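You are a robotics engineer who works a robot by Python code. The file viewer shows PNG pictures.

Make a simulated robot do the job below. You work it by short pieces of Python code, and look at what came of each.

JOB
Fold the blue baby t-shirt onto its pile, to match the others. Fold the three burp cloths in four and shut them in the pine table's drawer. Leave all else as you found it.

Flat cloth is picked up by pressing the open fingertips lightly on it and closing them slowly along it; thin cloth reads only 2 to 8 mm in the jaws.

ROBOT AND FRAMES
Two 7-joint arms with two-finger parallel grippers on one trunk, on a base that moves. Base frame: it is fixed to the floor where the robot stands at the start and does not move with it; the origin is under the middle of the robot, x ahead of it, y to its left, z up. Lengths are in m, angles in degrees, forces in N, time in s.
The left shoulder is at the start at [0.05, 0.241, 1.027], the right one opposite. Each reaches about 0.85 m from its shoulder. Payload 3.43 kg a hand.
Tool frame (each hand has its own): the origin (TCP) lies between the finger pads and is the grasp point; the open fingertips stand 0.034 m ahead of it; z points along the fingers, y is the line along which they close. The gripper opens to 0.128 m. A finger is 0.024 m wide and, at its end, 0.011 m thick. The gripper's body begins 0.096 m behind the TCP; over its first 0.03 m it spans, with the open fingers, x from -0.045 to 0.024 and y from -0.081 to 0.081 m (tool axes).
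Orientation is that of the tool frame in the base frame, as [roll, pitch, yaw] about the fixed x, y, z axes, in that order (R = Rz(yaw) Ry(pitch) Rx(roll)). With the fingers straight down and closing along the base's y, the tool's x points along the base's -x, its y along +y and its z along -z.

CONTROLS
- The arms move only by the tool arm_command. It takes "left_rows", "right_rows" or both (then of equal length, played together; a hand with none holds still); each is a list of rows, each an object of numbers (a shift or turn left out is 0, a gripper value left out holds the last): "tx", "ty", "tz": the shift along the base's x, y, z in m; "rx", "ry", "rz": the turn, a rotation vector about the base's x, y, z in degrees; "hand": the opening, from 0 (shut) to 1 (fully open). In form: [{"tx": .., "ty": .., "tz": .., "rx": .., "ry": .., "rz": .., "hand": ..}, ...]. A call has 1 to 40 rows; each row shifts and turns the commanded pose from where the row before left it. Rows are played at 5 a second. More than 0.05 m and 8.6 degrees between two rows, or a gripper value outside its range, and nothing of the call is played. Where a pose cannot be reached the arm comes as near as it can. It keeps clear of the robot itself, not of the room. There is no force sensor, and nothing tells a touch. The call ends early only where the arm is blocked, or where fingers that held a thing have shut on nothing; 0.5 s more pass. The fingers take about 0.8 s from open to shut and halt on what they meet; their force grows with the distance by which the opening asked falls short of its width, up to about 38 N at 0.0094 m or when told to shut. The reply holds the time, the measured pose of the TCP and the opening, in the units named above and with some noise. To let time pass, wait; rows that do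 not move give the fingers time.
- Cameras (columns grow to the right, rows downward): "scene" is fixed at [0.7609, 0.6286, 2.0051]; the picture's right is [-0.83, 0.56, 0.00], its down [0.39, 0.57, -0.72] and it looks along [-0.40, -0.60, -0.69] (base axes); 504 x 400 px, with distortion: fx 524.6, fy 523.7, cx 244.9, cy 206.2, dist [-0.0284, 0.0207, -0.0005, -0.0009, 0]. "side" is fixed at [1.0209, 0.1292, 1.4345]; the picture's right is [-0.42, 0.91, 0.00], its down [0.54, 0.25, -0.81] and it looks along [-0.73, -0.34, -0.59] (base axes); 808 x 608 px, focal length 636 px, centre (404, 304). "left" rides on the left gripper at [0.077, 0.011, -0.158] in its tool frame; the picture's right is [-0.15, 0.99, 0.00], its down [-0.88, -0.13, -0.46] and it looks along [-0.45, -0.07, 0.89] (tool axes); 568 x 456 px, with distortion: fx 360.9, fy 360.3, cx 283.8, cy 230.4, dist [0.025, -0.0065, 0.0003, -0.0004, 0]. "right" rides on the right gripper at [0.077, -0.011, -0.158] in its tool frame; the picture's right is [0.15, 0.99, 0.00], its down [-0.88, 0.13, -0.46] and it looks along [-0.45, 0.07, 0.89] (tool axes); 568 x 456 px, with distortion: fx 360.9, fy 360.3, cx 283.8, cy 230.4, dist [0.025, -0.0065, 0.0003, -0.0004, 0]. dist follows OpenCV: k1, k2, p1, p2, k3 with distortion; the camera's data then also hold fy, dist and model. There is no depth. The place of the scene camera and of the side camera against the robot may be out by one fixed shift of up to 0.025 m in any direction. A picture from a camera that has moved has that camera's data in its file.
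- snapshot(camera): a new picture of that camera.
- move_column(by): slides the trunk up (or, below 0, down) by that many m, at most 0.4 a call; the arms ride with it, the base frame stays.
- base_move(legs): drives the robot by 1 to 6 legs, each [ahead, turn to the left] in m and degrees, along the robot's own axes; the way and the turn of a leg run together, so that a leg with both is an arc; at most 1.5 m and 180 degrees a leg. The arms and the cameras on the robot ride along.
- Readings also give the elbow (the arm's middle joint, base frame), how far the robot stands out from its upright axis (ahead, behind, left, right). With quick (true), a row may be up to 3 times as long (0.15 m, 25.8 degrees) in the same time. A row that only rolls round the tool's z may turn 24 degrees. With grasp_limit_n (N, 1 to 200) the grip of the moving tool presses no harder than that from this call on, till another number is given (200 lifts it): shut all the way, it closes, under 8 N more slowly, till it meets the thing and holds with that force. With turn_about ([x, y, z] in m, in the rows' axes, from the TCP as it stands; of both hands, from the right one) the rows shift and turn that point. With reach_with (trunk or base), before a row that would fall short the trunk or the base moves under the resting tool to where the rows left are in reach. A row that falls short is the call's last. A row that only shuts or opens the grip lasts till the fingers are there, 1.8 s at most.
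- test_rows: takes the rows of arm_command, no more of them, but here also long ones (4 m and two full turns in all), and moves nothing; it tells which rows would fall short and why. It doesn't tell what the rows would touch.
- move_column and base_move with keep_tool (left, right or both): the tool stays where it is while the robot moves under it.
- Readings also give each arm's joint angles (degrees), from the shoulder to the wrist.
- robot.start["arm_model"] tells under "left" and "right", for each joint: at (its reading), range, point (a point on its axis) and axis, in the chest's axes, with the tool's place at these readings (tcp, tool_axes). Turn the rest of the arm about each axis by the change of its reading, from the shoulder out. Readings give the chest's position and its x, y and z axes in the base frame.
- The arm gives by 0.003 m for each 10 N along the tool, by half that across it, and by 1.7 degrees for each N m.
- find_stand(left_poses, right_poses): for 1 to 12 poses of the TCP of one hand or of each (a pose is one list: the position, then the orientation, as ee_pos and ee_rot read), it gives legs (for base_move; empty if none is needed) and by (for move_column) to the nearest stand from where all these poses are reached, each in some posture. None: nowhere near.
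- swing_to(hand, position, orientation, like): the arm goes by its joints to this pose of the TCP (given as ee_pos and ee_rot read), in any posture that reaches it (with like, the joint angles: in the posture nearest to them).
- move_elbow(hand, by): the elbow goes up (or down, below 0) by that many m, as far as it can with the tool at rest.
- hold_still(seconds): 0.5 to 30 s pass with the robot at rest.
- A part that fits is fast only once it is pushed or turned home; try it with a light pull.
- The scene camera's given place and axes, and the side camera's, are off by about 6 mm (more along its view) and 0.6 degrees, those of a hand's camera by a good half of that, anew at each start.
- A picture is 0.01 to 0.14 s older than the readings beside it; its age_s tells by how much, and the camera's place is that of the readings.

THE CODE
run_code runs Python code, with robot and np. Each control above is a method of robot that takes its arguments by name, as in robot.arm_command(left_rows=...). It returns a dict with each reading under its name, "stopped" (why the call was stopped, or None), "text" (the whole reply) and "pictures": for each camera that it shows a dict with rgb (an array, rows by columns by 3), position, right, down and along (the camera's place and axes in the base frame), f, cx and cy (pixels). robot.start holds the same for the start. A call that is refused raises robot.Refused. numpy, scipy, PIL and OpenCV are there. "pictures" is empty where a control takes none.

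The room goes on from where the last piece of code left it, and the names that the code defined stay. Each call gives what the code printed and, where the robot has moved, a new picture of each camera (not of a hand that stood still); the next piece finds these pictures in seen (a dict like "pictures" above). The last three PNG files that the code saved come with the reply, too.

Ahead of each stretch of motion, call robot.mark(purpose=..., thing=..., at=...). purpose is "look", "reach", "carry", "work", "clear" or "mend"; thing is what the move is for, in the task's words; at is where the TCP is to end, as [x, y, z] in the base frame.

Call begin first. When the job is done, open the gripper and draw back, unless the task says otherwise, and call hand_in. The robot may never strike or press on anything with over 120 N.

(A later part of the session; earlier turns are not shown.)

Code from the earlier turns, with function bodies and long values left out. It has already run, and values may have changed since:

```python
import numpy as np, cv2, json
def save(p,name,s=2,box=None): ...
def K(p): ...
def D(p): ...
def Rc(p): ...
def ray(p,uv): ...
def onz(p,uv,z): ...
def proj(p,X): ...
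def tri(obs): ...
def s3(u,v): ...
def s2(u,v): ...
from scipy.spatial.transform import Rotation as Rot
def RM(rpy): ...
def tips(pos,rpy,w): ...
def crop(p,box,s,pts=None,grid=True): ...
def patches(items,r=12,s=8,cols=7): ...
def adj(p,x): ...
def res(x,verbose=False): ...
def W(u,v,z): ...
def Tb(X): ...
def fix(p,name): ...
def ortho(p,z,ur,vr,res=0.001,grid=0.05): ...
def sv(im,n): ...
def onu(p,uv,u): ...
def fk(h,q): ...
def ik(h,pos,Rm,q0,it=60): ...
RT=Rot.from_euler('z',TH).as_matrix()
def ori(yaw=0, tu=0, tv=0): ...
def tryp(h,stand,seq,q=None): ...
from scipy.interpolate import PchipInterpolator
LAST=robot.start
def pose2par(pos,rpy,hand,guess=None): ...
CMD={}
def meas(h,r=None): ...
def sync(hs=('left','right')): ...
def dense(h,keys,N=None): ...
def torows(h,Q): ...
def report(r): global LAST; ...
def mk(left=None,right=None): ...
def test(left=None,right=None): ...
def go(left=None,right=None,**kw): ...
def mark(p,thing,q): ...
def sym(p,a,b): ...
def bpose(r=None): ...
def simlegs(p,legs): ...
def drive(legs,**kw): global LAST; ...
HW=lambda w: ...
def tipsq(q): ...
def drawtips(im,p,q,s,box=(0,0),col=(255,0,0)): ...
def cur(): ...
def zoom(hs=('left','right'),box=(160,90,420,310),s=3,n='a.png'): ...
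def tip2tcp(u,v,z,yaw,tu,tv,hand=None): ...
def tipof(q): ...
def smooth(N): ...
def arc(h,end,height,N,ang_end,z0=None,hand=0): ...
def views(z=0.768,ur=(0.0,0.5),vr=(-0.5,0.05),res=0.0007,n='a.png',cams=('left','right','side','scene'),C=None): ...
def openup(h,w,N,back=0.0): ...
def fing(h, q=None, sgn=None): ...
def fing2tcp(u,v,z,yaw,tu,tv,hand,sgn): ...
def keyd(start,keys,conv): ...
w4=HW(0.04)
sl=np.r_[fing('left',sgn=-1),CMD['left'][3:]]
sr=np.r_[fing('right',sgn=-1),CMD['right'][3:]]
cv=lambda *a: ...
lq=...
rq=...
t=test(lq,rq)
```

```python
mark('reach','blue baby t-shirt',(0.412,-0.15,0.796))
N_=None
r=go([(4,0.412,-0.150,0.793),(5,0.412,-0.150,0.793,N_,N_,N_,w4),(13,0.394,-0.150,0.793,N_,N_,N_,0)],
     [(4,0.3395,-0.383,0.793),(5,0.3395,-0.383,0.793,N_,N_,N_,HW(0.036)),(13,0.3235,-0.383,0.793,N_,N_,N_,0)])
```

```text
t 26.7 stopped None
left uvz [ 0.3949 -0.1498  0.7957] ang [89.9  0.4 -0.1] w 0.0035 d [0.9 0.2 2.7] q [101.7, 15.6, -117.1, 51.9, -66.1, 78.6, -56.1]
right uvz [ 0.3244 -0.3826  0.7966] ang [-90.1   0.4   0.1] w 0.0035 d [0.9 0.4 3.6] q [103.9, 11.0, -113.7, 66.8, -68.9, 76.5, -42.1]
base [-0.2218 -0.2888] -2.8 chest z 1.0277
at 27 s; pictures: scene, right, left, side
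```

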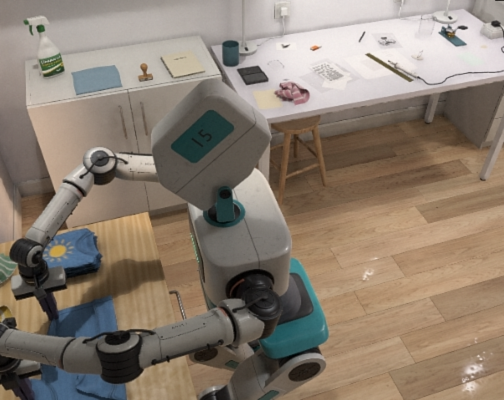

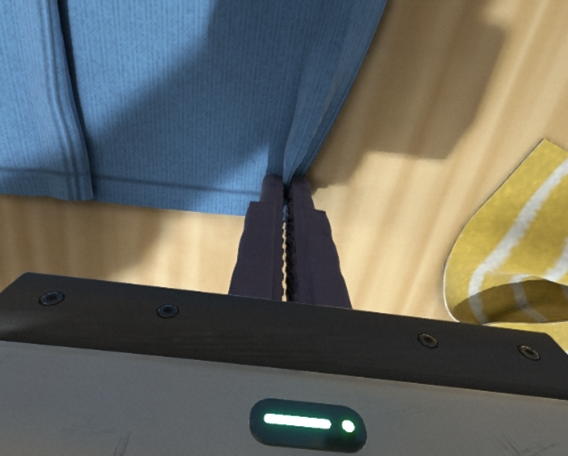

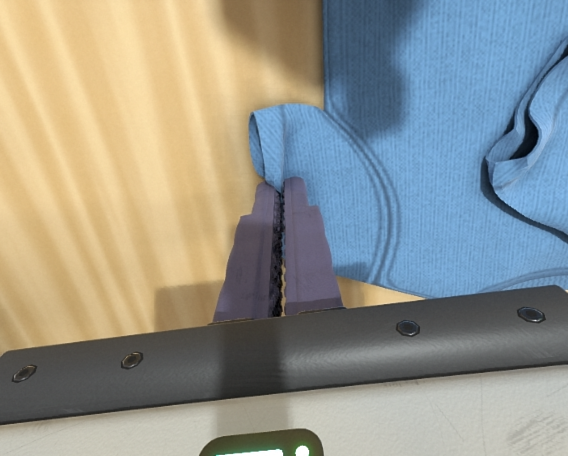

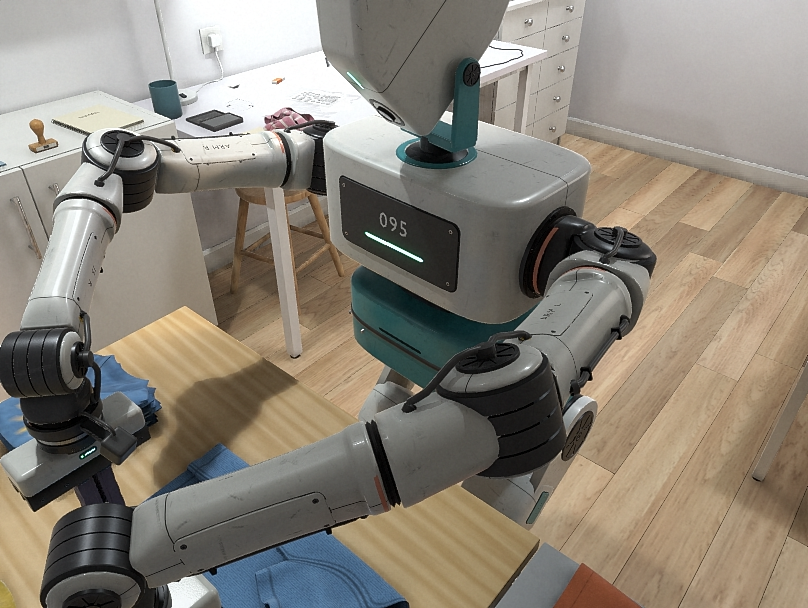

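```python
C=cur()
print(Tb(onz(C['right'],(93,201),0.765)),Tb(onz(C['left'],(324,50),0.762)),Tb(onz(C['side'],(223,443),0.764)))
lq=arc('left',(0.222,-0.150,0.785),0.066,14,(90,35,0),0.762)
rq=arc('right',(0.290,-0.383,0.776),0.014,14,(-90,45,0),0.762)
t=test(lq,rq)
if 'every row' in t['text']:
    mark('work','blue baby t-shirt',lq[-1]);r=go(lq,rq)
```

```text
[ 0.2163 -0.4014  0.765 ] [ 0.3649 -0.2226  0.762 ] [ 0.1571 -0.4014  0.764 ]
every row is in reach
t 30.9 stopped None
left uvz [ 0.2028 -0.1499  0.8125] ang [89.8 34.9  0.1] w 0.0033 d [ 0.3  0.1 -0.4] q [121.3, 37.3, -127.3, 138.7, -122.9, 69.1, 21.0]
right uvz [ 0.266  -0.3826  0.8005] ang [-89.9  44.7  -0.1] w 0.0033 d [-0.   0.4  0.5] q [115.4, 17.7, -127.7, 122.5, -133.0, 65.7, 28.5]
base [-0.2218 -0.2888] -2.8 chest z 1.0278
at 31 s; pictures: scene, right, left, side
```

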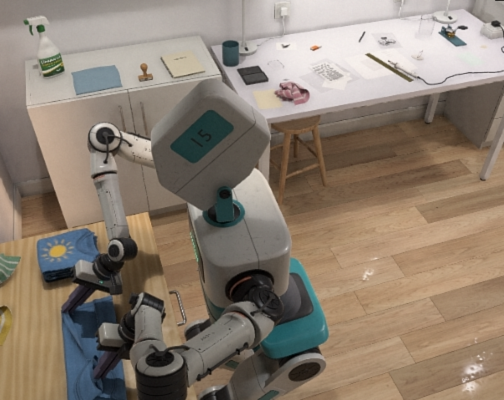

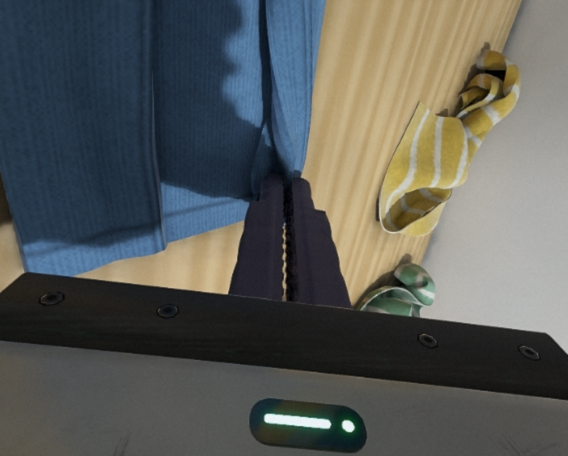

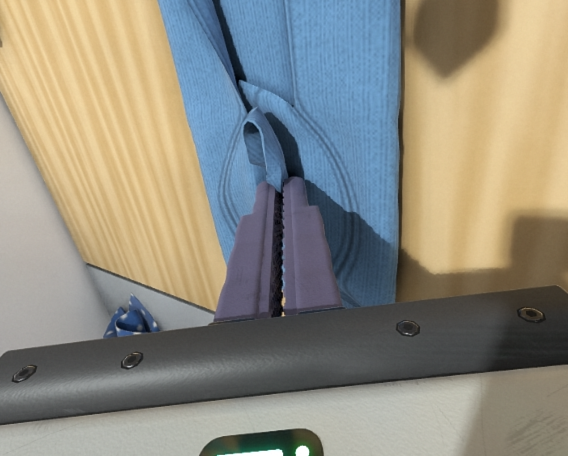

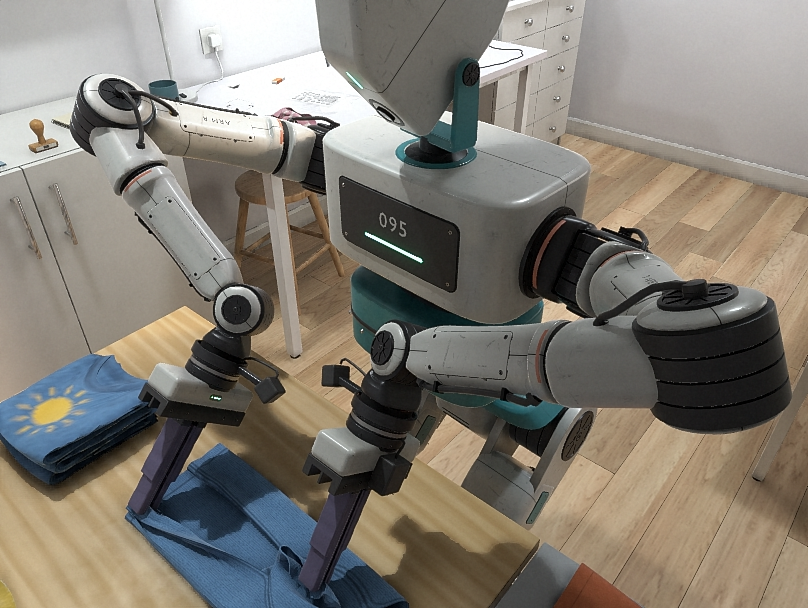

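```python
mark('clear','blue baby t-shirt',(0.16,-0.15,0.86))
lo=openup('left',0.04,4);ro=openup('right',0.04,4)
sl=np.r_[fing('left',lo[-1],1),lo[-1][3:]];sr=np.r_[fing('right',ro[-1],1),ro[-1][3:]];print(sl,sr)
cv=lambda *a:fing2tcp(*a,1)
lq=keyd(sl,[(1,*sl),(6,0.254,-0.15,0.791,90,12,0,w4),(8,0.228,-0.15,0.785,90,2,0,w4),(12,0.170,-0.15,0.783,90,0,0,w4),(15,0.165,-0.14,0.83,100,0,0,w4)],cv)
rq=keyd(sr,[(1,*sr),(7,0.311,-0.383,0.782,-90,12,0,w4),(9,0.286,-0.383,0.776,-90,2,0,w4),(12,0.243,-0.383,0.775,-90,0,0,w4),(15,0.22,-0.383,0.83,-80,0,0,w4)],cv)
lq=np.vstack([lo,lq]);rq=np.vstack([ro,rq])
t=test(lq,rq)
if 'every row' in t['text']:
    r=go(lq,rq)
```

```text
[ 0.2535 -0.15    0.8071 90.     35.      0.      0.3125] [  0.3172  -0.383    0.8032 -90.      45.       0.       0.3125]
every row is in reach
t 35.3 stopped None
left uvz [ 0.1455 -0.1429  0.8637] ang [100.    0.   -0.2] w 0.0398 d [ 0.2  0.6 -0.3] q [127.8, 41.6, -118.2, 122.2, -66.8, 75.0, -6.7]
right uvz [ 0.2005 -0.3869  0.8642] ang [-79.9   0.3  -0. ] w 0.0396 d [ 0.2 -0.5  0.2] q [119.4, 23.0, -112.5, 101.1, -65.1, 76.0, -33.3]
base [-0.2218 -0.2888] -2.8 chest z 1.0272
at 35 s; pictures: scene, right, left, side
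```

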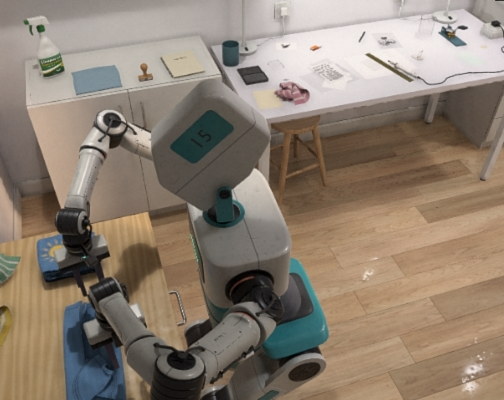

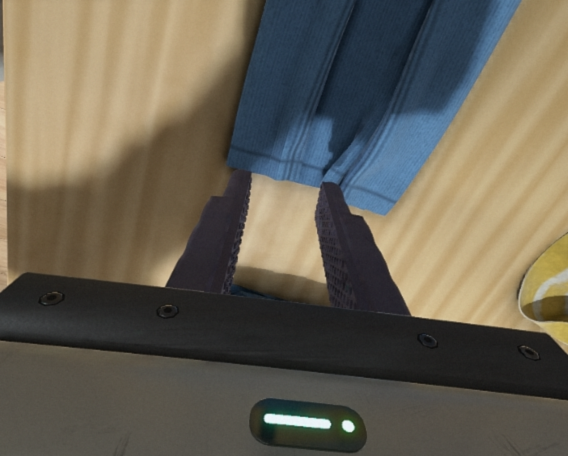

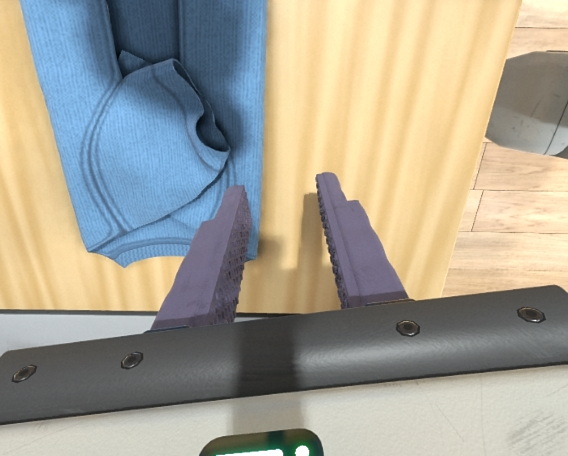

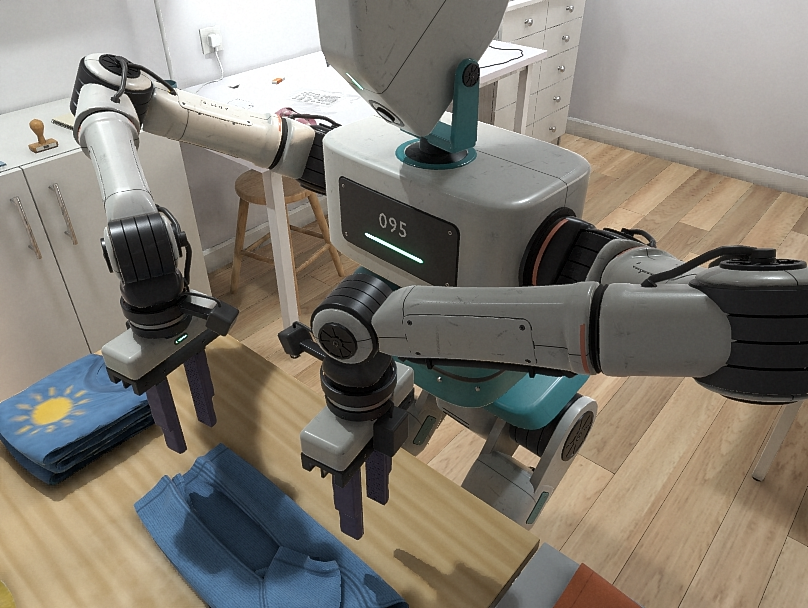

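```python
views(z=0.766,ur=(0.08,0.40),vr=(-0.46,0.0),res=0.0006)
sv(crop(seen['side'],(120,430,420,608),5,grid=False),'c.png')
```

```text
at 35 s; pictures: a.png, c.png
```

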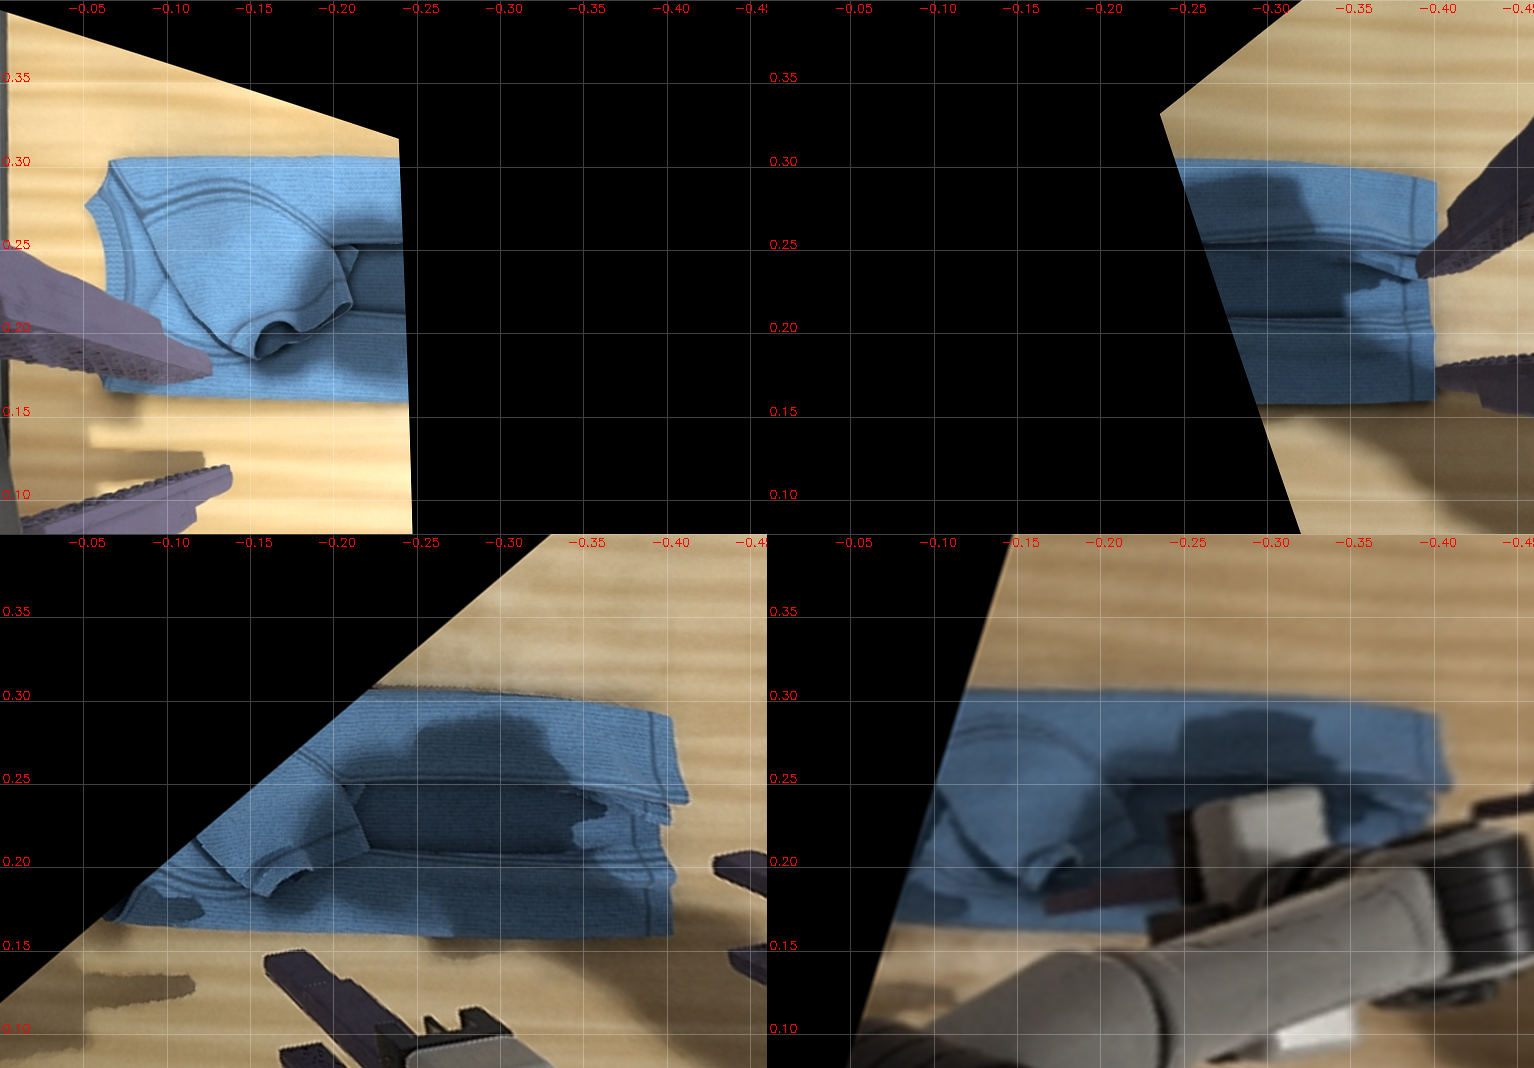

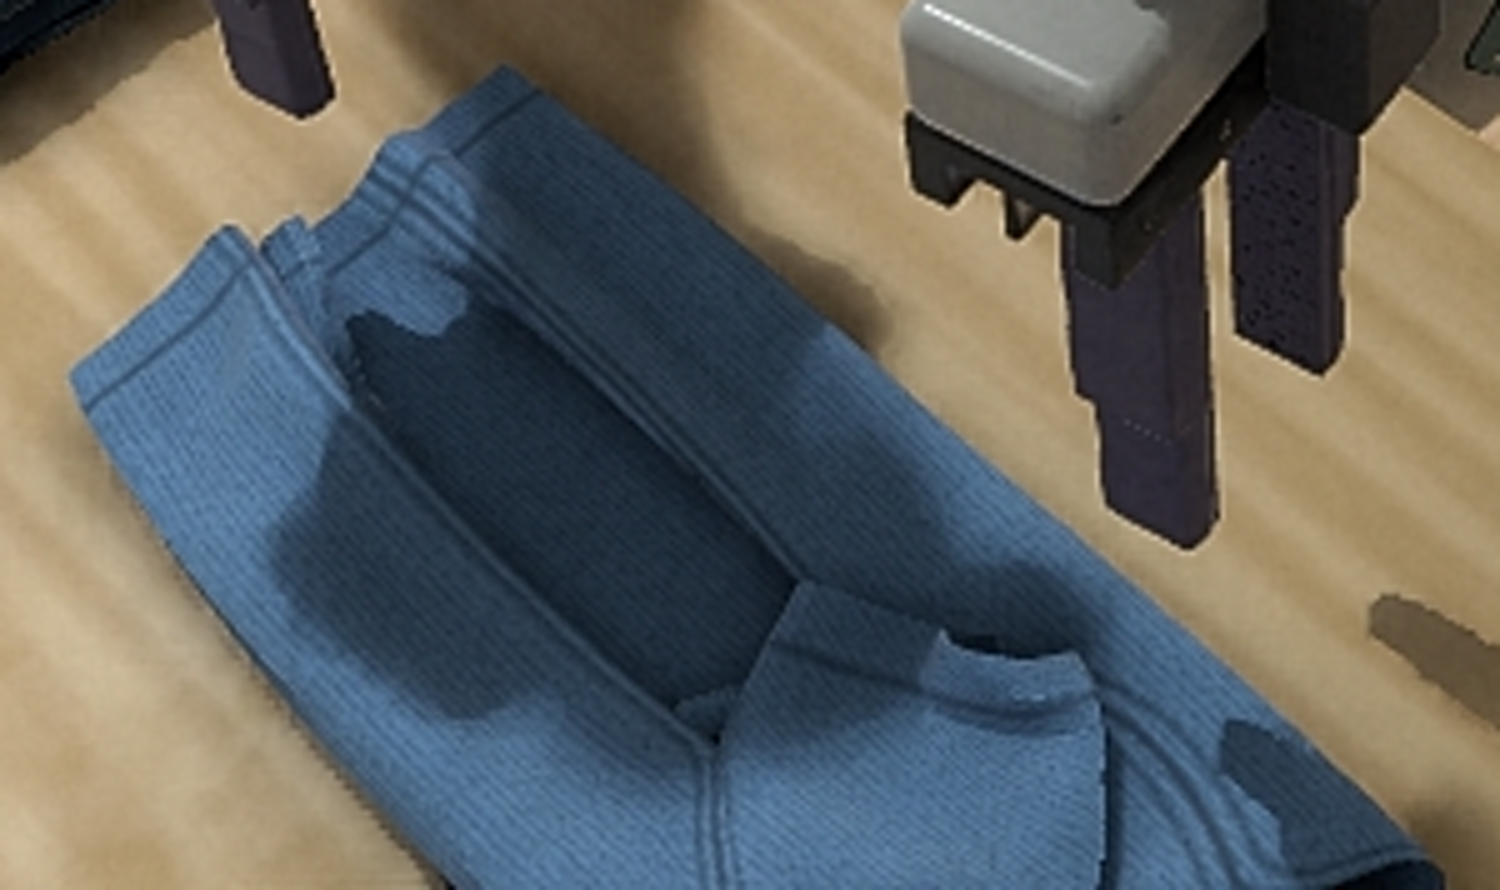

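```python
w38=HW(0.038)
lpre=tip2tcp(0.291,-0.095,0.795,180,0,0,w38);rpre=tip2tcp(0.179,-0.095,0.795,0,8,0,w38)
lk=[(11,*lpre)];rk=[(3,0.19,-0.35,0.865,-66,1,0,w4),(14,*rpre)]
def seqtest(parts):
    # parts: list of (left,right) builders, tested in one go from the present pose
    keep={h:CMD[h].copy() for h in CMD};rows={}
    try:
        for f in parts:
            l,r_=f();Q,rw=mk(l,r_)
            for k in rw: rows.setdefault(k,[]).extend(rw[k])
            for h in Q: CMD[h]=Q[h][-1].copy()
    finally:
        CMD.update(keep)
    print(len(next(iter(rows.values()))),robot.test_rows(**rows)['text'])
def half():
    return arc('left',(0.291,-0.340,0.787),0.075,16,(180,13,32),0.765),arc('right',(0.179,-0.340,0.787),0.075,16,(0,22,35),0.765)
seqtest([lambda:(lk,rk),lambda:([(2,*tip2tcp(0.291,-0.111,0.763,180,0,0))],[(2,*tip2tcp(0.179,-0.111,0.763,0,8,0))]),half])
```

```text
32 left hand would fall short: row 30, 31, 32 (row 30: the arm would meet the robot's body; short by 0.015 m and 2.0 degrees; no clear posture reaches the last pose from here; with reach_with the robot looks for a place from which the rows are in reach)
right hand would fall short: row 13, 14 (row 13: the arm would meet the robot's body; short by 0.02 m and 5.0 degrees; another posture of the arm reaches the last pose; with reach_with the robot looks for a place from which the rows are in reach)
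at 35 s; pictures: scene, side
```

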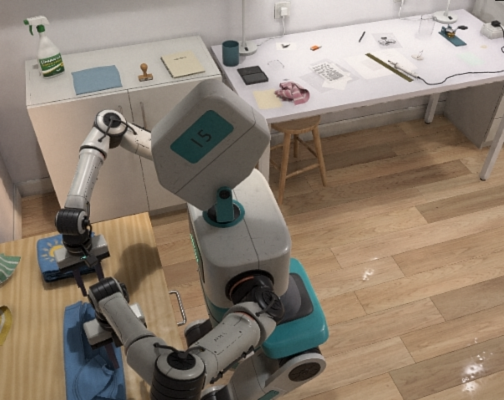

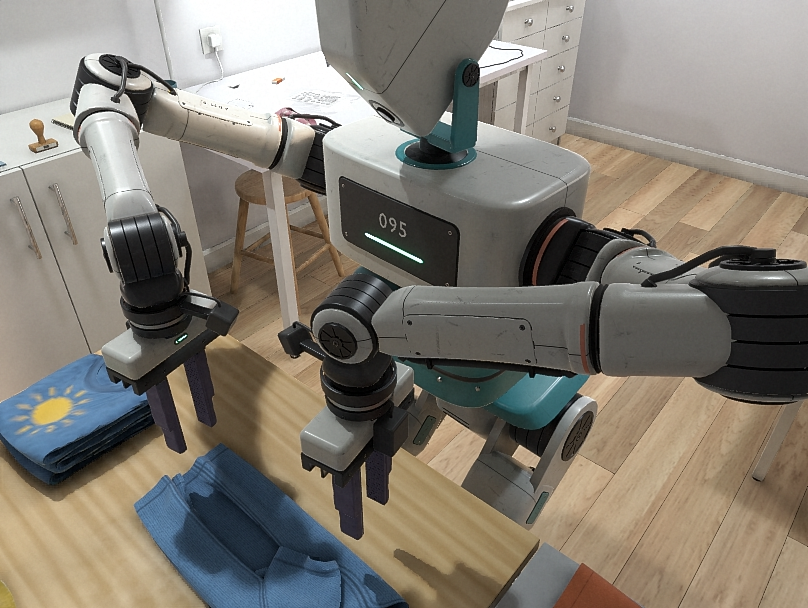

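```python
st=(-0.2218,-0.2888,-2.8,1.027)
tryp('right',st,[tuple(rpre[:6].round(3))],LAST['right_joint angles'])
lq,rq=None,None
keep=CMD['left'].copy();CMD['left']=tip2tcp(0.291,-0.111,0.763,180,0,0);hq=arc('left',(0.291,-0.340,0.787),0.075,16,(180,13,32),0.765);CMD['left']=keep
tryp('left',st,[tuple(q[:6].round(3)) for q in hq[[0,8,11,12,13]]],LAST['left_joint angles'])
for ltu,rtu,le,re_ in[(-6,0,(180,0,15),(0,10,35)),(-8,-2,(180,0,22),(0,10,35)),(-6,2,(180,-5,10),(0,10,35))]:
    lk=[(11,*tip2tcp(0.291,-0.095,0.795,180,ltu,0,w38))];rk=[(3,0.19,-0.35,0.865,-66,1,0,w4),(14,*tip2tcp(0.179,-0.095,0.795,0,rtu,0,w38))]
    seqtest([lambda:(lk,rk),lambda:([(2,*tip2tcp(0.291,-0.111,0.763,180,ltu,0))],[(2,*tip2tcp(0.179,-0.111,0.763,0,rtu,0))]),
      lambda:(arc('left',(0.291,-0.340,0.787),0.075,16,le,0.765),arc('right',(0.179,-0.340,0.787),0.075,16,re_,0.765))])
```

```text
right (np.float64(0.174), np.float64(-0.095), np.float64(0.829), np.float64(0.0), np.float64(8.0), np.float64(0.0)) err 0.045 4.8 [101. -21. -94.  62. -85.  86. -95.] elb [ 0.33 -0.11  0.05] wr [0.39 0.18 0.04]
left (np.float64(0.291), np.float64(-0.112), np.float64(0.808), np.float64(180.0), np.float64(0.479), np.float64(1.18)) err 0.000 0.0 [ 108.   37. -112.   91.  -77.   79.   53.] elb [0.3  0.41 0.07] wr [0.5  0.2  0.02]
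left (np.float64(0.287), np.float64(-0.264), np.float64(0.883), np.float64(180.0), np.float64(7.512), np.float64(18.492)) err 0.000 0.0 [ 114.    2. -110.   74.  -76.   95.   68.] elb [0.34 0.23 0.12] wr [ 0.48 -0.03  0.08]
left (np.float64(0.285), np.float64(-0.332), np.float64(0.86), np.float64(180.0), np.float64(10.359), np.float64(25.5)) err 0.000 0.0 [ 108.  -15. -110.   56.  -81.  101.   68.] elb [0.33 0.14 0.08] wr [ 0.47 -0.12  0.04]
left (np.float64(0.285), np.float64(-0.345), np.float64(0.847), np.float64(180.0), np.float64(11.181), np.float64(27.523)) err 0.000 0.0 [ 104.  -19. -109.   50.  -85.  102.   67.] elb [0.33 0.12 0.06] wr [ 0.47 -0.14  0.03]
left (np.float64(0.284), np.float64(-0.353), np.float64(0.835), np.float64(180.0), np.float64(11.908), np.float64(29.312)) err 0.008 1.0 [ 100.  -21. -107.   47.  -91.  105.   67.] elb [0.33 0.11 0.04] wr [ 0.47 -0.15  0.01]
32 right hand would fall short: row 13, 14 (row 13: the arm would meet the robot's body; short by 0.025 m and 6.0 degrees; another posture of the arm reaches the last pose; with reach_with the robot looks for a place from which the rows are in reach)
32 left hand would fall short: row 30, 31, 32 (row 30: the arm would meet the robot's body; short by 0.013 m and 1.0 degrees; no clear posture reaches the last pose from here; it does with the base 0.2 m ahead and 0.0 to the left; it does with the tool turned by [-29.0, 8.0, 0.0] degrees about the base axes; with reach_with the robot looks for a place from which the rows are in reach)
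right hand would fall short: row 13, 14 (row 13: the arm would meet the robot's body; short by 0.025 m and 6.0 degrees; another posture of the arm reaches the last pose; with reach_with the robot looks for a place from which the rows are in reach)
32 right hand would fall short: row 13, 14 (row 13: the arm would meet the robot's body; short by 0.024 m and 5.0 degrees; another posture of the arm reaches the last pose; with reach_with the robot looks for a place from which the rows are in reach)
at 35 s; pictures: scene, side
```

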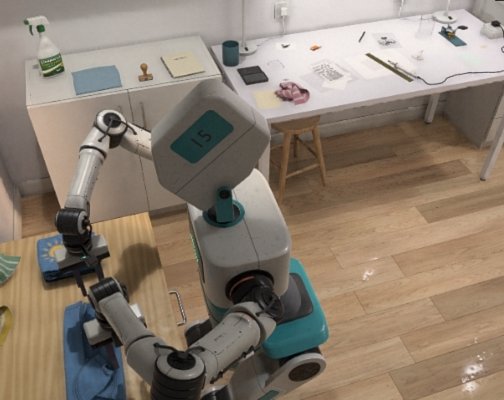

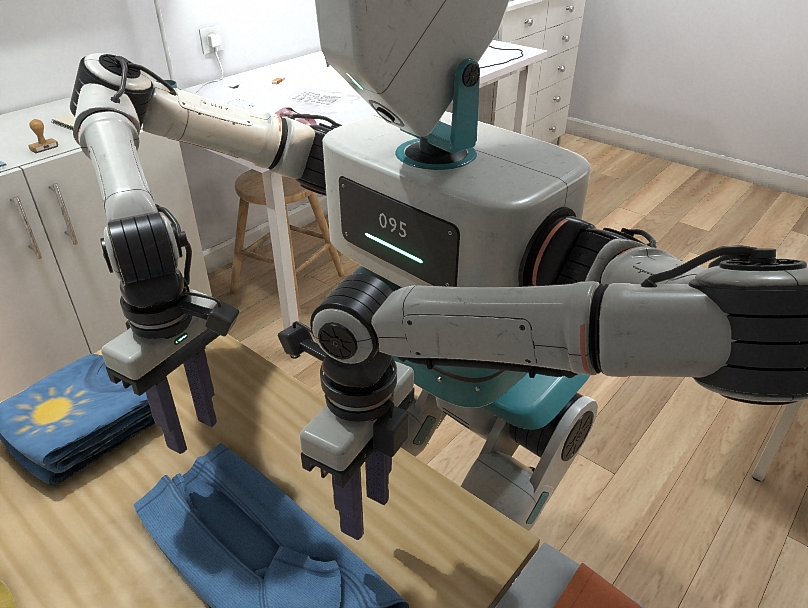

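```python
mark('reach','blue baby t-shirt',(0.181,-0.083,0.83))
r=drive([[0,12]])
w34=HW(0.034)
lk=[(10,*tip2tcp(0.285,-0.083,0.795,180,-3,0,w34))];rk=[(3,0.2,-0.27,0.865,-52,1,0,w4),(12,*tip2tcp(0.181,-0.083,0.795,0,6,0,w34))]
seqtest([lambda:(lk,rk),lambda:([(2,*tip2tcp(0.285,-0.083,0.763,180,-3,0))],[(2,*tip2tcp(0.181,-0.083,0.763,0,6,0))])])
```

```text
t 36.6 stopped None
left uvz [ 0.1066 -0.0692  0.8634] ang [111.9   0.1  -0.2] w 0.0398 d [0. 0. 0.] q [127.7, 41.6, -118.2, 122.2, -66.9, 75.0, -6.8]
right uvz [ 0.2108 -0.2964  0.8638] ang [-68.    0.2   0.1] w 0.0396 d [0. 0. 0.] q [119.3, 23.0, -112.5, 101.1, -65.1, 76.0, -33.1]
base [-0.2255 -0.2894] 9.1 chest z 1.0273
14 every row is in reach
at 37 s; pictures: scene, right, left, side
```

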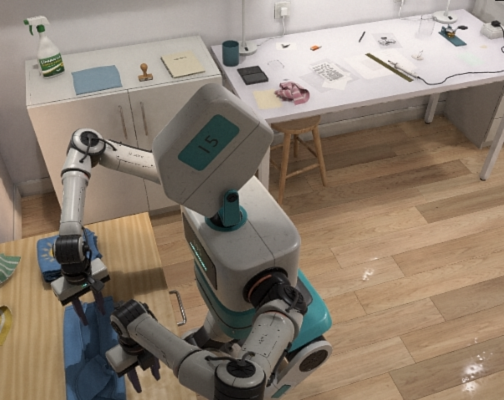

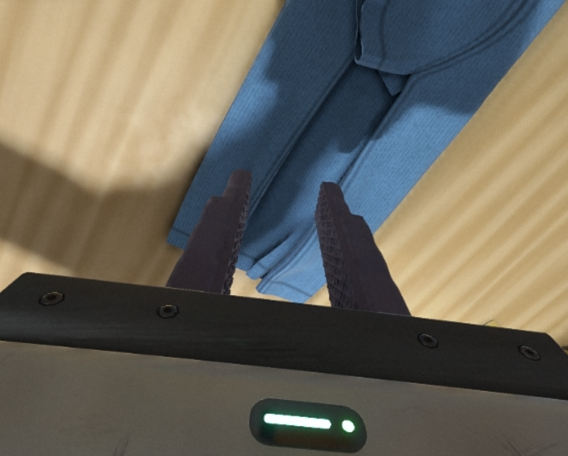

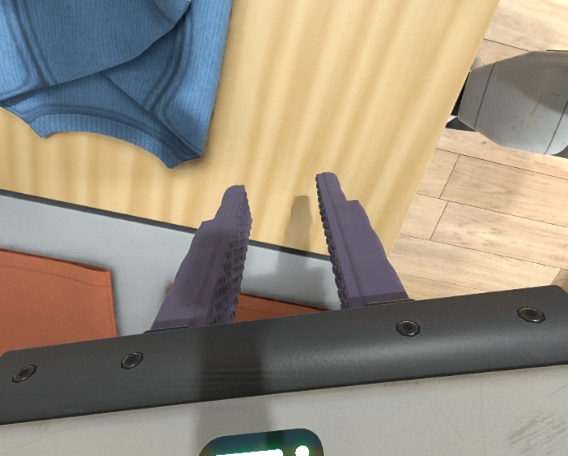

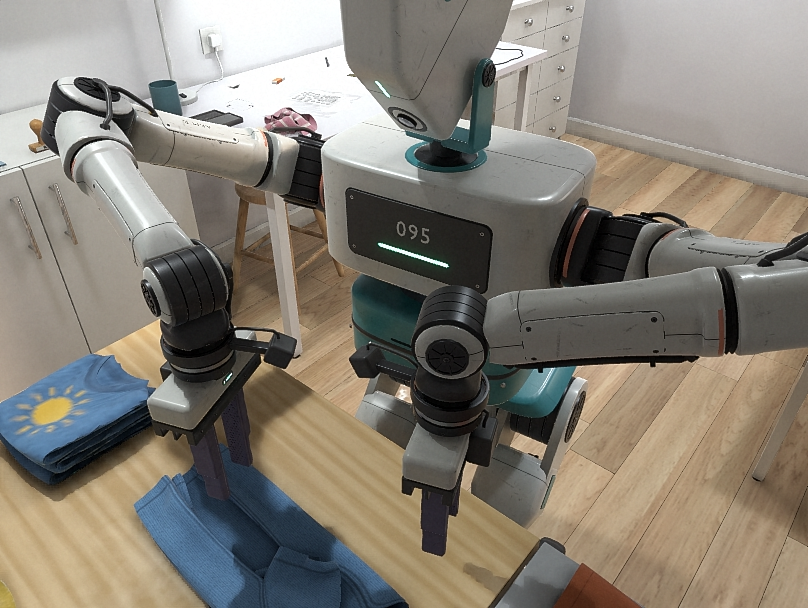

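```python
def spheres(q):
    S=[]
    for y in np.linspace(-0.066,0.066,7):
        for z in(-0.111,-0.14): S.append((0.009,y,z,0.018));S.append((-0.015,y,z,0.018))
    for y in(-0.012,0.012):
        for z in(-0.111,-0.14): S.append((-0.03,y,z,0.017))
    S.append((0.08,0,-0.162,0.028));S.append((0.055,0,-0.19,0.018))
    for z in(-0.175,-0.2,-0.236): S.append((0,0,z,0.047))
    for s in(-1,1):
        for z in np.linspace(0.022,-0.09,7): S.append((0,s*(q[6]*0.064+0.007),z,0.013))
    S=np.array(S);return (RT.T@ori(*q[3:6])@S[:,:3].T).T+q[:3],S[:,3]
def gap(l,r_):
    Q,_=mk(l,r_);N=len(next(iter(Q.values())))
    out=[]
    for i in range(N):
        a,ra=spheres(Q['left'][i] if 'left' in Q else CMD['left']);b,rb=spheres(Q['right'][i] if 'right' in Q else CMD['right'])
        out.append((np.linalg.norm(a[:,None]-b[None],axis=2)-ra[:,None]-rb[None]).min())
    return np.round(out,3)
lk=[(9,*tip2tcp(0.285,-0.083,0.795,180,-3,0,w34))];rk=[(5,0.19,-0.26,0.865,-35,3,0,w34),(13,*tip2tcp(0.181,-0.083,0.795,0,6,0,w34))]
try:
    g=gap(lk,rk)
except AssertionError as e:
    lk=[(12,*lk[0][1:])];rk=[(7,*rk[0][1:]),(16,*rk[1][1:])];g=gap(lk,rk)
print(g)
if g.min()>0.015: r=go(lk,rk)
```

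```text
[0.028 0.044 0.052 0.049 0.034 0.008 0.001 0.004 0.036 0.034 0.039 0.033 0.033]
at 37 s; pictures: none, as the robot has not moved
```

```python
rk=[(7,0.18,-0.28,0.865,-25,5,0,w34),(14,*tip2tcp(0.181,-0.083,0.795,0,6,0,w34))]
g=gap(lk,rk);print(g)
if g.min()>0.015:
    r=go(lk,rk)
```

```text
[0.031 0.052 0.066 0.071 0.057 0.046 0.047 0.046 0.054 0.049 0.048 0.042 0.035 0.033]
t 40.7 stopped None
left uvz [ 0.2864 -0.0831  0.829 ] ang [180.   -2.9  -0. ] w 0.0339 d [-0.4 -0.1  0. ] q [113.9, 16.0, -124.3, 72.3, -56.9, 75.8, 34.9]
right uvz [ 0.1784 -0.083   0.8297] ang [ 0.   6.  -0.1] w 0.0337 d [ 1.  -0.   0.9] q [107.3, -14.5, -104.2, 68.9, -73.5, 79.5, -90.4]
base [-0.2255 -0.2893] 9.2 chest z 1.0281
at 41 s; pictures: scene, right, left, side
```

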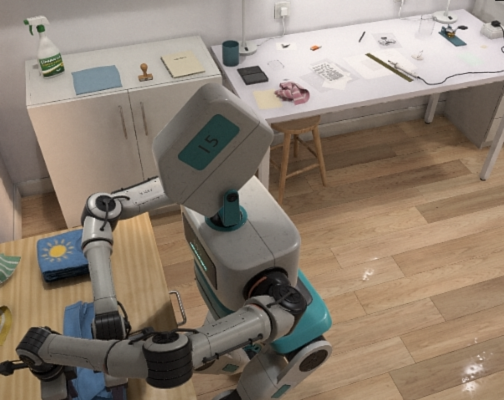

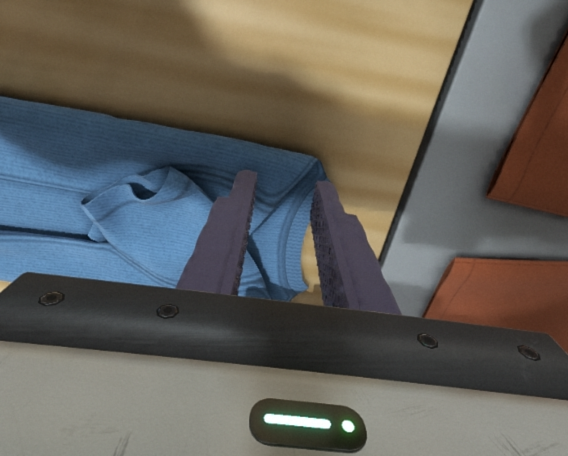

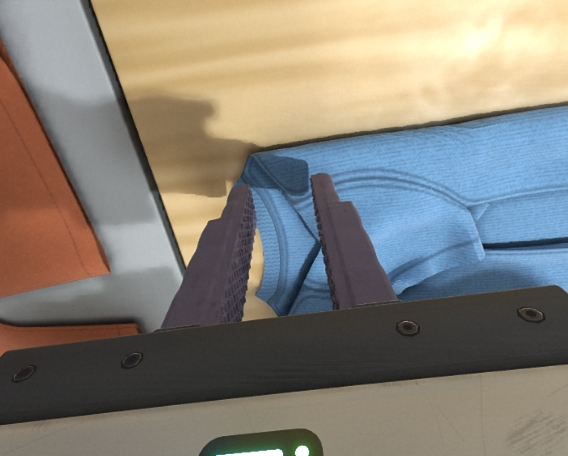

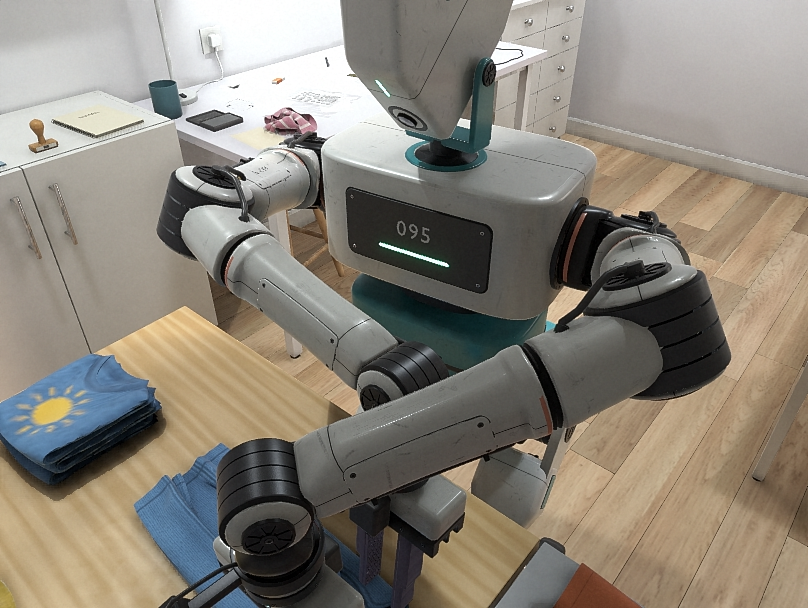

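```python
def land(qs,box=(160,110,420,290),s=4,n='a.png'):
    C=cur();ims=[]
    for h,q in qs.items(): ims.append(drawtips(crop(C[h],box,s),C[h],q,s,box))
    sv(np.vstack(ims),n)
land({'left':tip2tcp(0.285,-0.083,0.765,180,-3,0,w34),'right':tip2tcp(0.181,-0.083,0.765,0,6,0,w34)})
def armpts(h,q,st):
    Rb=Rot.from_euler('z',st[2],degrees=True).as_matrix();p,_,pts,_=fk(h,q)
    P=(Rb@pts.T).T+np.array([st[0],st[1],st[3]]);return P
def armgap(lq,rq,st,ql=None,qr=None):
    Rb=RT@Rot.from_euler('z',st[2],degrees=True).as_matrix();c=W(st[0],st[1],st[3])
    qq={'left':ql or LAST['left_joint angles'],'right':qr or LAST['right_joint angles']}
    for a,b in zip(lq,rq):
        S={}
        for h,x_ in(('left',a),('right',b)):
            qq[h],e,an,_=ik(h,Rb.T@(W(*x_[:3])-c),Rb.T@ori(*x_[3:6]),qq[h],30);P=armpts(h,qq[h],st)
            t=np.linspace(0,1,10)[:,None];s_,r_=spheres(x_)
            S[h]=(np.vstack([P[3]+(P[5]-P[3])*t,P[1]+(P[3]-P[1])*t,s_]),np.r_[np.linspace(.055,.042,10),[.05]*10,r_],e)
        d=(np.linalg.norm(S['left'][0][:,None]-S['right'][0][None],axis=2)-S['left'][1][:,None]-S['right'][1][None]).min()
        print('gap %.3f'%d,'L',qq['left'].round(0),'%.3f'%S['left'][2],'R',qq['right'].round(0),'%.3f'%S['right'][2])
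keep={h:CMD[h].copy() for h in CMD}
CMD['left']=tip2tcp(0.285,-0.098,0.763,180,-3,0);CMD['right']=tip2tcp(0.181,-0.098,0.763,0,6,0)
lq=arc('left',(0.285,-0.352,0.787),0.075,18,(180,5,35),0.765);rq=arc('right',(0.181,-0.352,0.787),0.075,18,(0,16,35),0.765)
CMD.update(keep)
armgap(lq[[0,3,6,8]],rq[[0,3,6,8]],(-0.2255,-0.2893,9.2,1.027));print()
armgap(lq[[8,11,14,17]],rq[[8,11,14,17]],(-0.222,-0.2893,-15,1.027))
```

```text
gap -0.001 L [ 108.   16. -118.   72.  -65.   78.   40.] 0.000 R [ 104.  -10. -104.   76.  -79.   77.  -87.] 0.000
gap 0.005 L [ 109.   12. -113.   71.  -69.   85.   44.] 0.000 R [ 107.   -2. -100.   87.  -81.   75.  -83.] 0.000
gap 0.014 L [ 111.   -0. -110.   64.  -70.   92.   49.] 0.000 R [110.  14. -97. 105. -84.  72. -80.] 0.000
gap 0.014 L [ 110.  -13. -108.   52.  -72.   98.   51.] 0.000 R [110.  28. -96. 117. -86.  70. -80.] 0.000

gap 0.035 L [ 124.   21. -124.   88.  -63.   89.   69.] 0.000 R [109.   1. -94.  96. -79.  65. -99.] 0.000
gap 0.036 L [ 116.    3. -120.   71.  -66.   98.   72.] 0.000 R [ 104.   20.  -94.  110.  -84.   59. -104.] 0.000
gap 0.036 L [ 107.   -9. -119.   55.  -71.  104.   71.] 0.000 R [  96.   33.  -94.  116.  -89.   53. -111.] 0.000
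gap 0.032 L [ 101.  -15. -118.   47.  -77.  107.   70.] 0.000 R [  89.   37.  -94.  118.  -93.   48. -115.] 0.000
at 41 s; pictures: a.png
```

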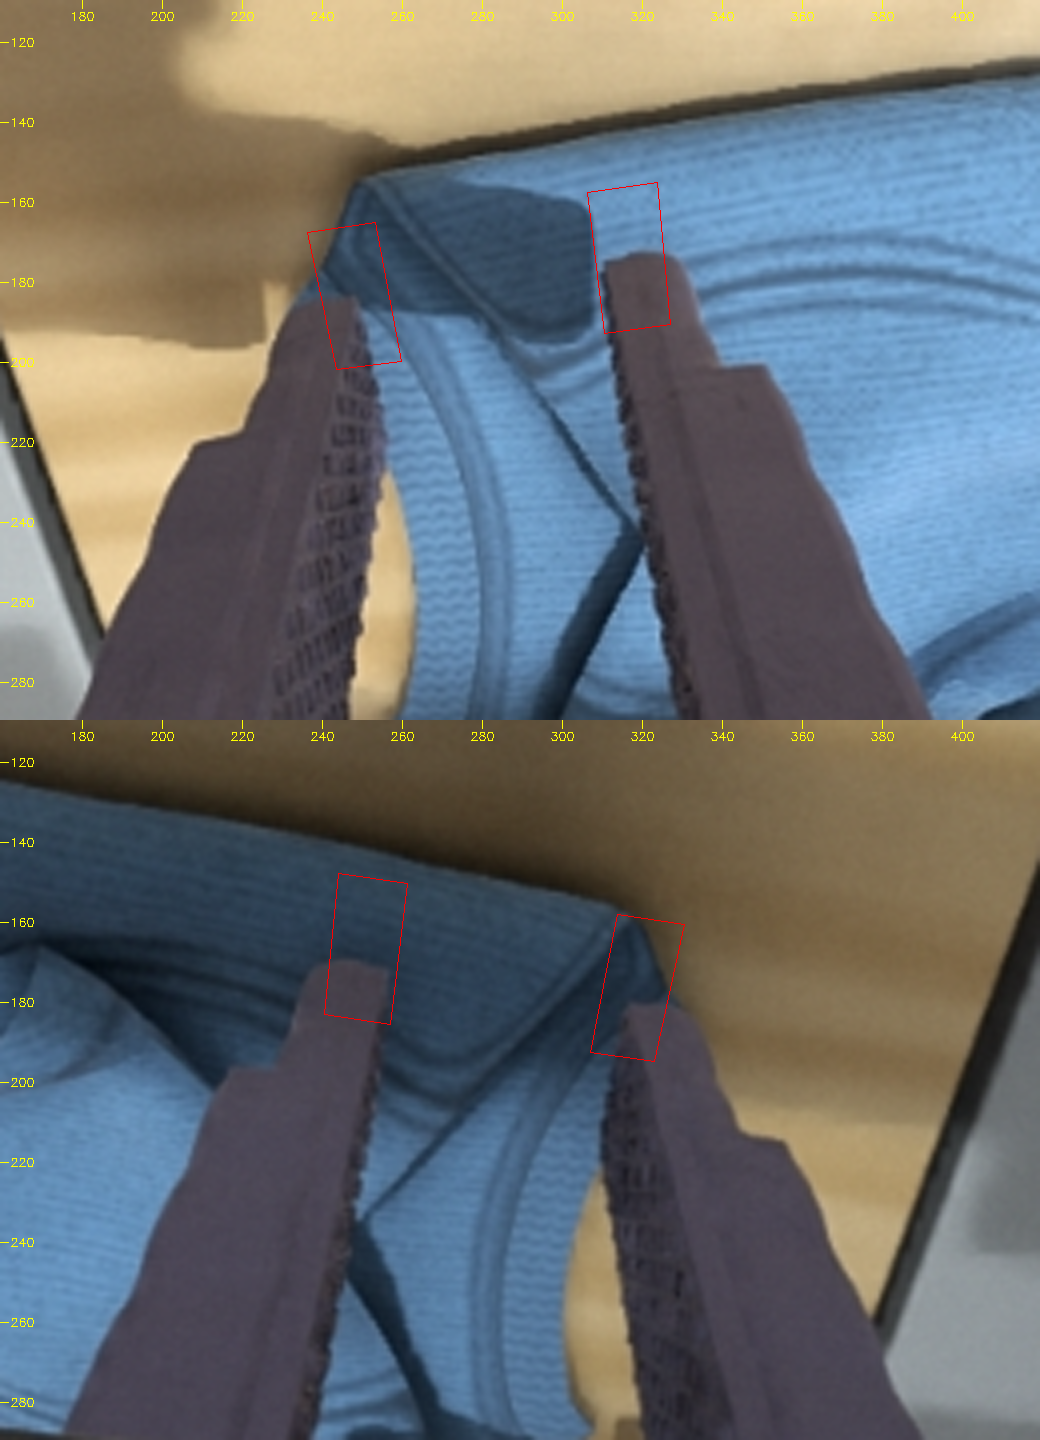

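```python
def realgap():
    b=bpose();st=(b[0],b[1],b[2],LAST['chest position'][2]);S={}
    for h in('left','right'):
        P=armpts(h,LAST[h+'_joint angles'],st);t=np.linspace(0,1,12)[:,None];s_,r_=spheres(meas(h))
        S[h]=(np.vstack([P[3]+(P[5]-P[3])*t,s_]),np.r_[np.linspace(.055,.042,12),r_])
    return (np.linalg.norm(S['left'][0][:,None]-S['right'][0][None],axis=2)-S['left'][1][:,None]-S['right'][1][None]).min()
print('gap',realgap())
a=tip2tcp(0.285,-0.085,0.7615,180,-4,0,w34);b=tip2tcp(0.285,-0.100,0.7615,180,-4,0,0)
c=tip2tcp(0.183,-0.085,0.762,0,7,0,w34);d=tip2tcp(0.183,-0.100,0.762,0,7,0,0)
mark('work','blue baby t-shirt',b)
r=go([(4,*a),(5,*a),(13,*b)],[(4,*c),(5,*c),(13,*d)]);print('gap',realgap())
```

```text
gap -0.011112488271165857
t 49.0 stopped None
left uvz [ 0.2872 -0.0991  0.7982] ang [180.2  -3.8  -0. ] w 0.0024 d [-0.2  0.9  2.8] q [110.0, 13.3, -124.4, 70.4, -57.7, 74.0, 36.2]
right uvz [ 0.1793 -0.0981  0.7994] ang [0.  7.3 0.3] w 0.0026 d [0.4 1.9 3.7] q [105.5, -11.8, -107.0, 74.9, -76.9, 75.3, -87.1]
base [-0.2255 -0.2893] 9.2 chest z 1.0281
gap -0.0015383002668523868
at 49 s; pictures: scene, right, left, side
```

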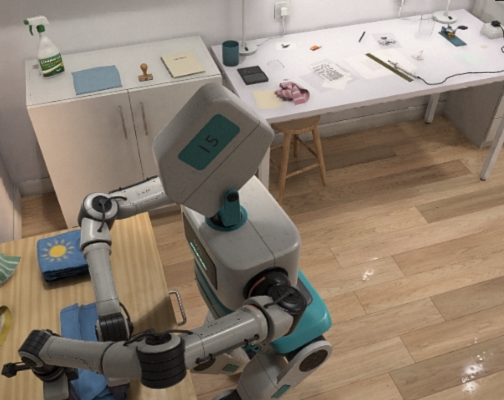

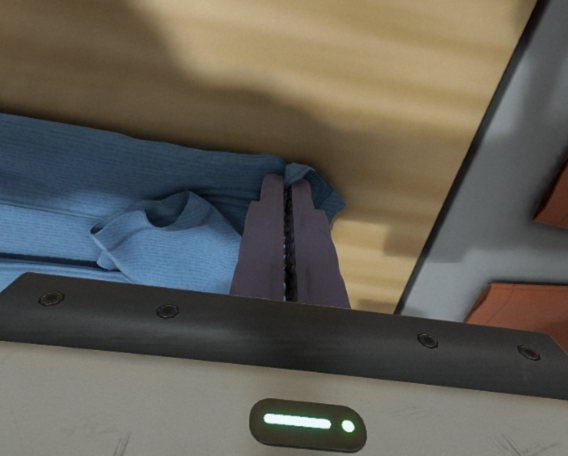

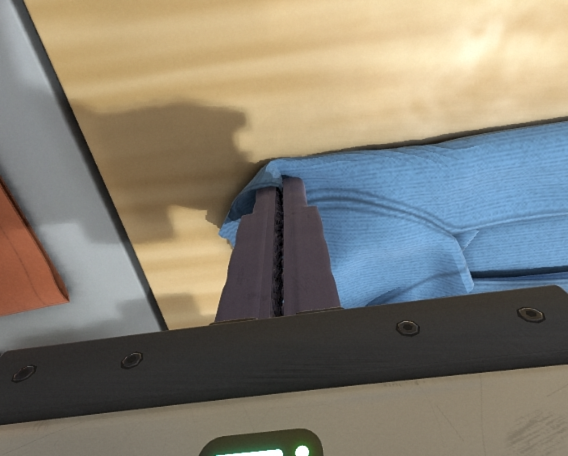

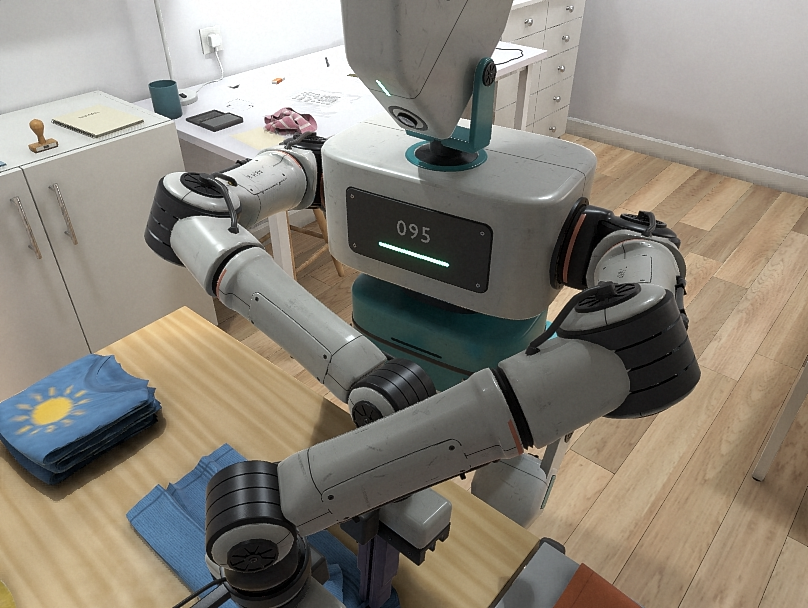

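```python
sv(np.vstack([crop(seen[h],(170,120,400,280),5,grid=False) for h in('left','right')]),'b.png')
views(z=0.766,ur=(0.08,0.40),vr=(-0.46,0.0),res=0.0006)
```

```text
at 49 s; pictures: b.png, a.png
```

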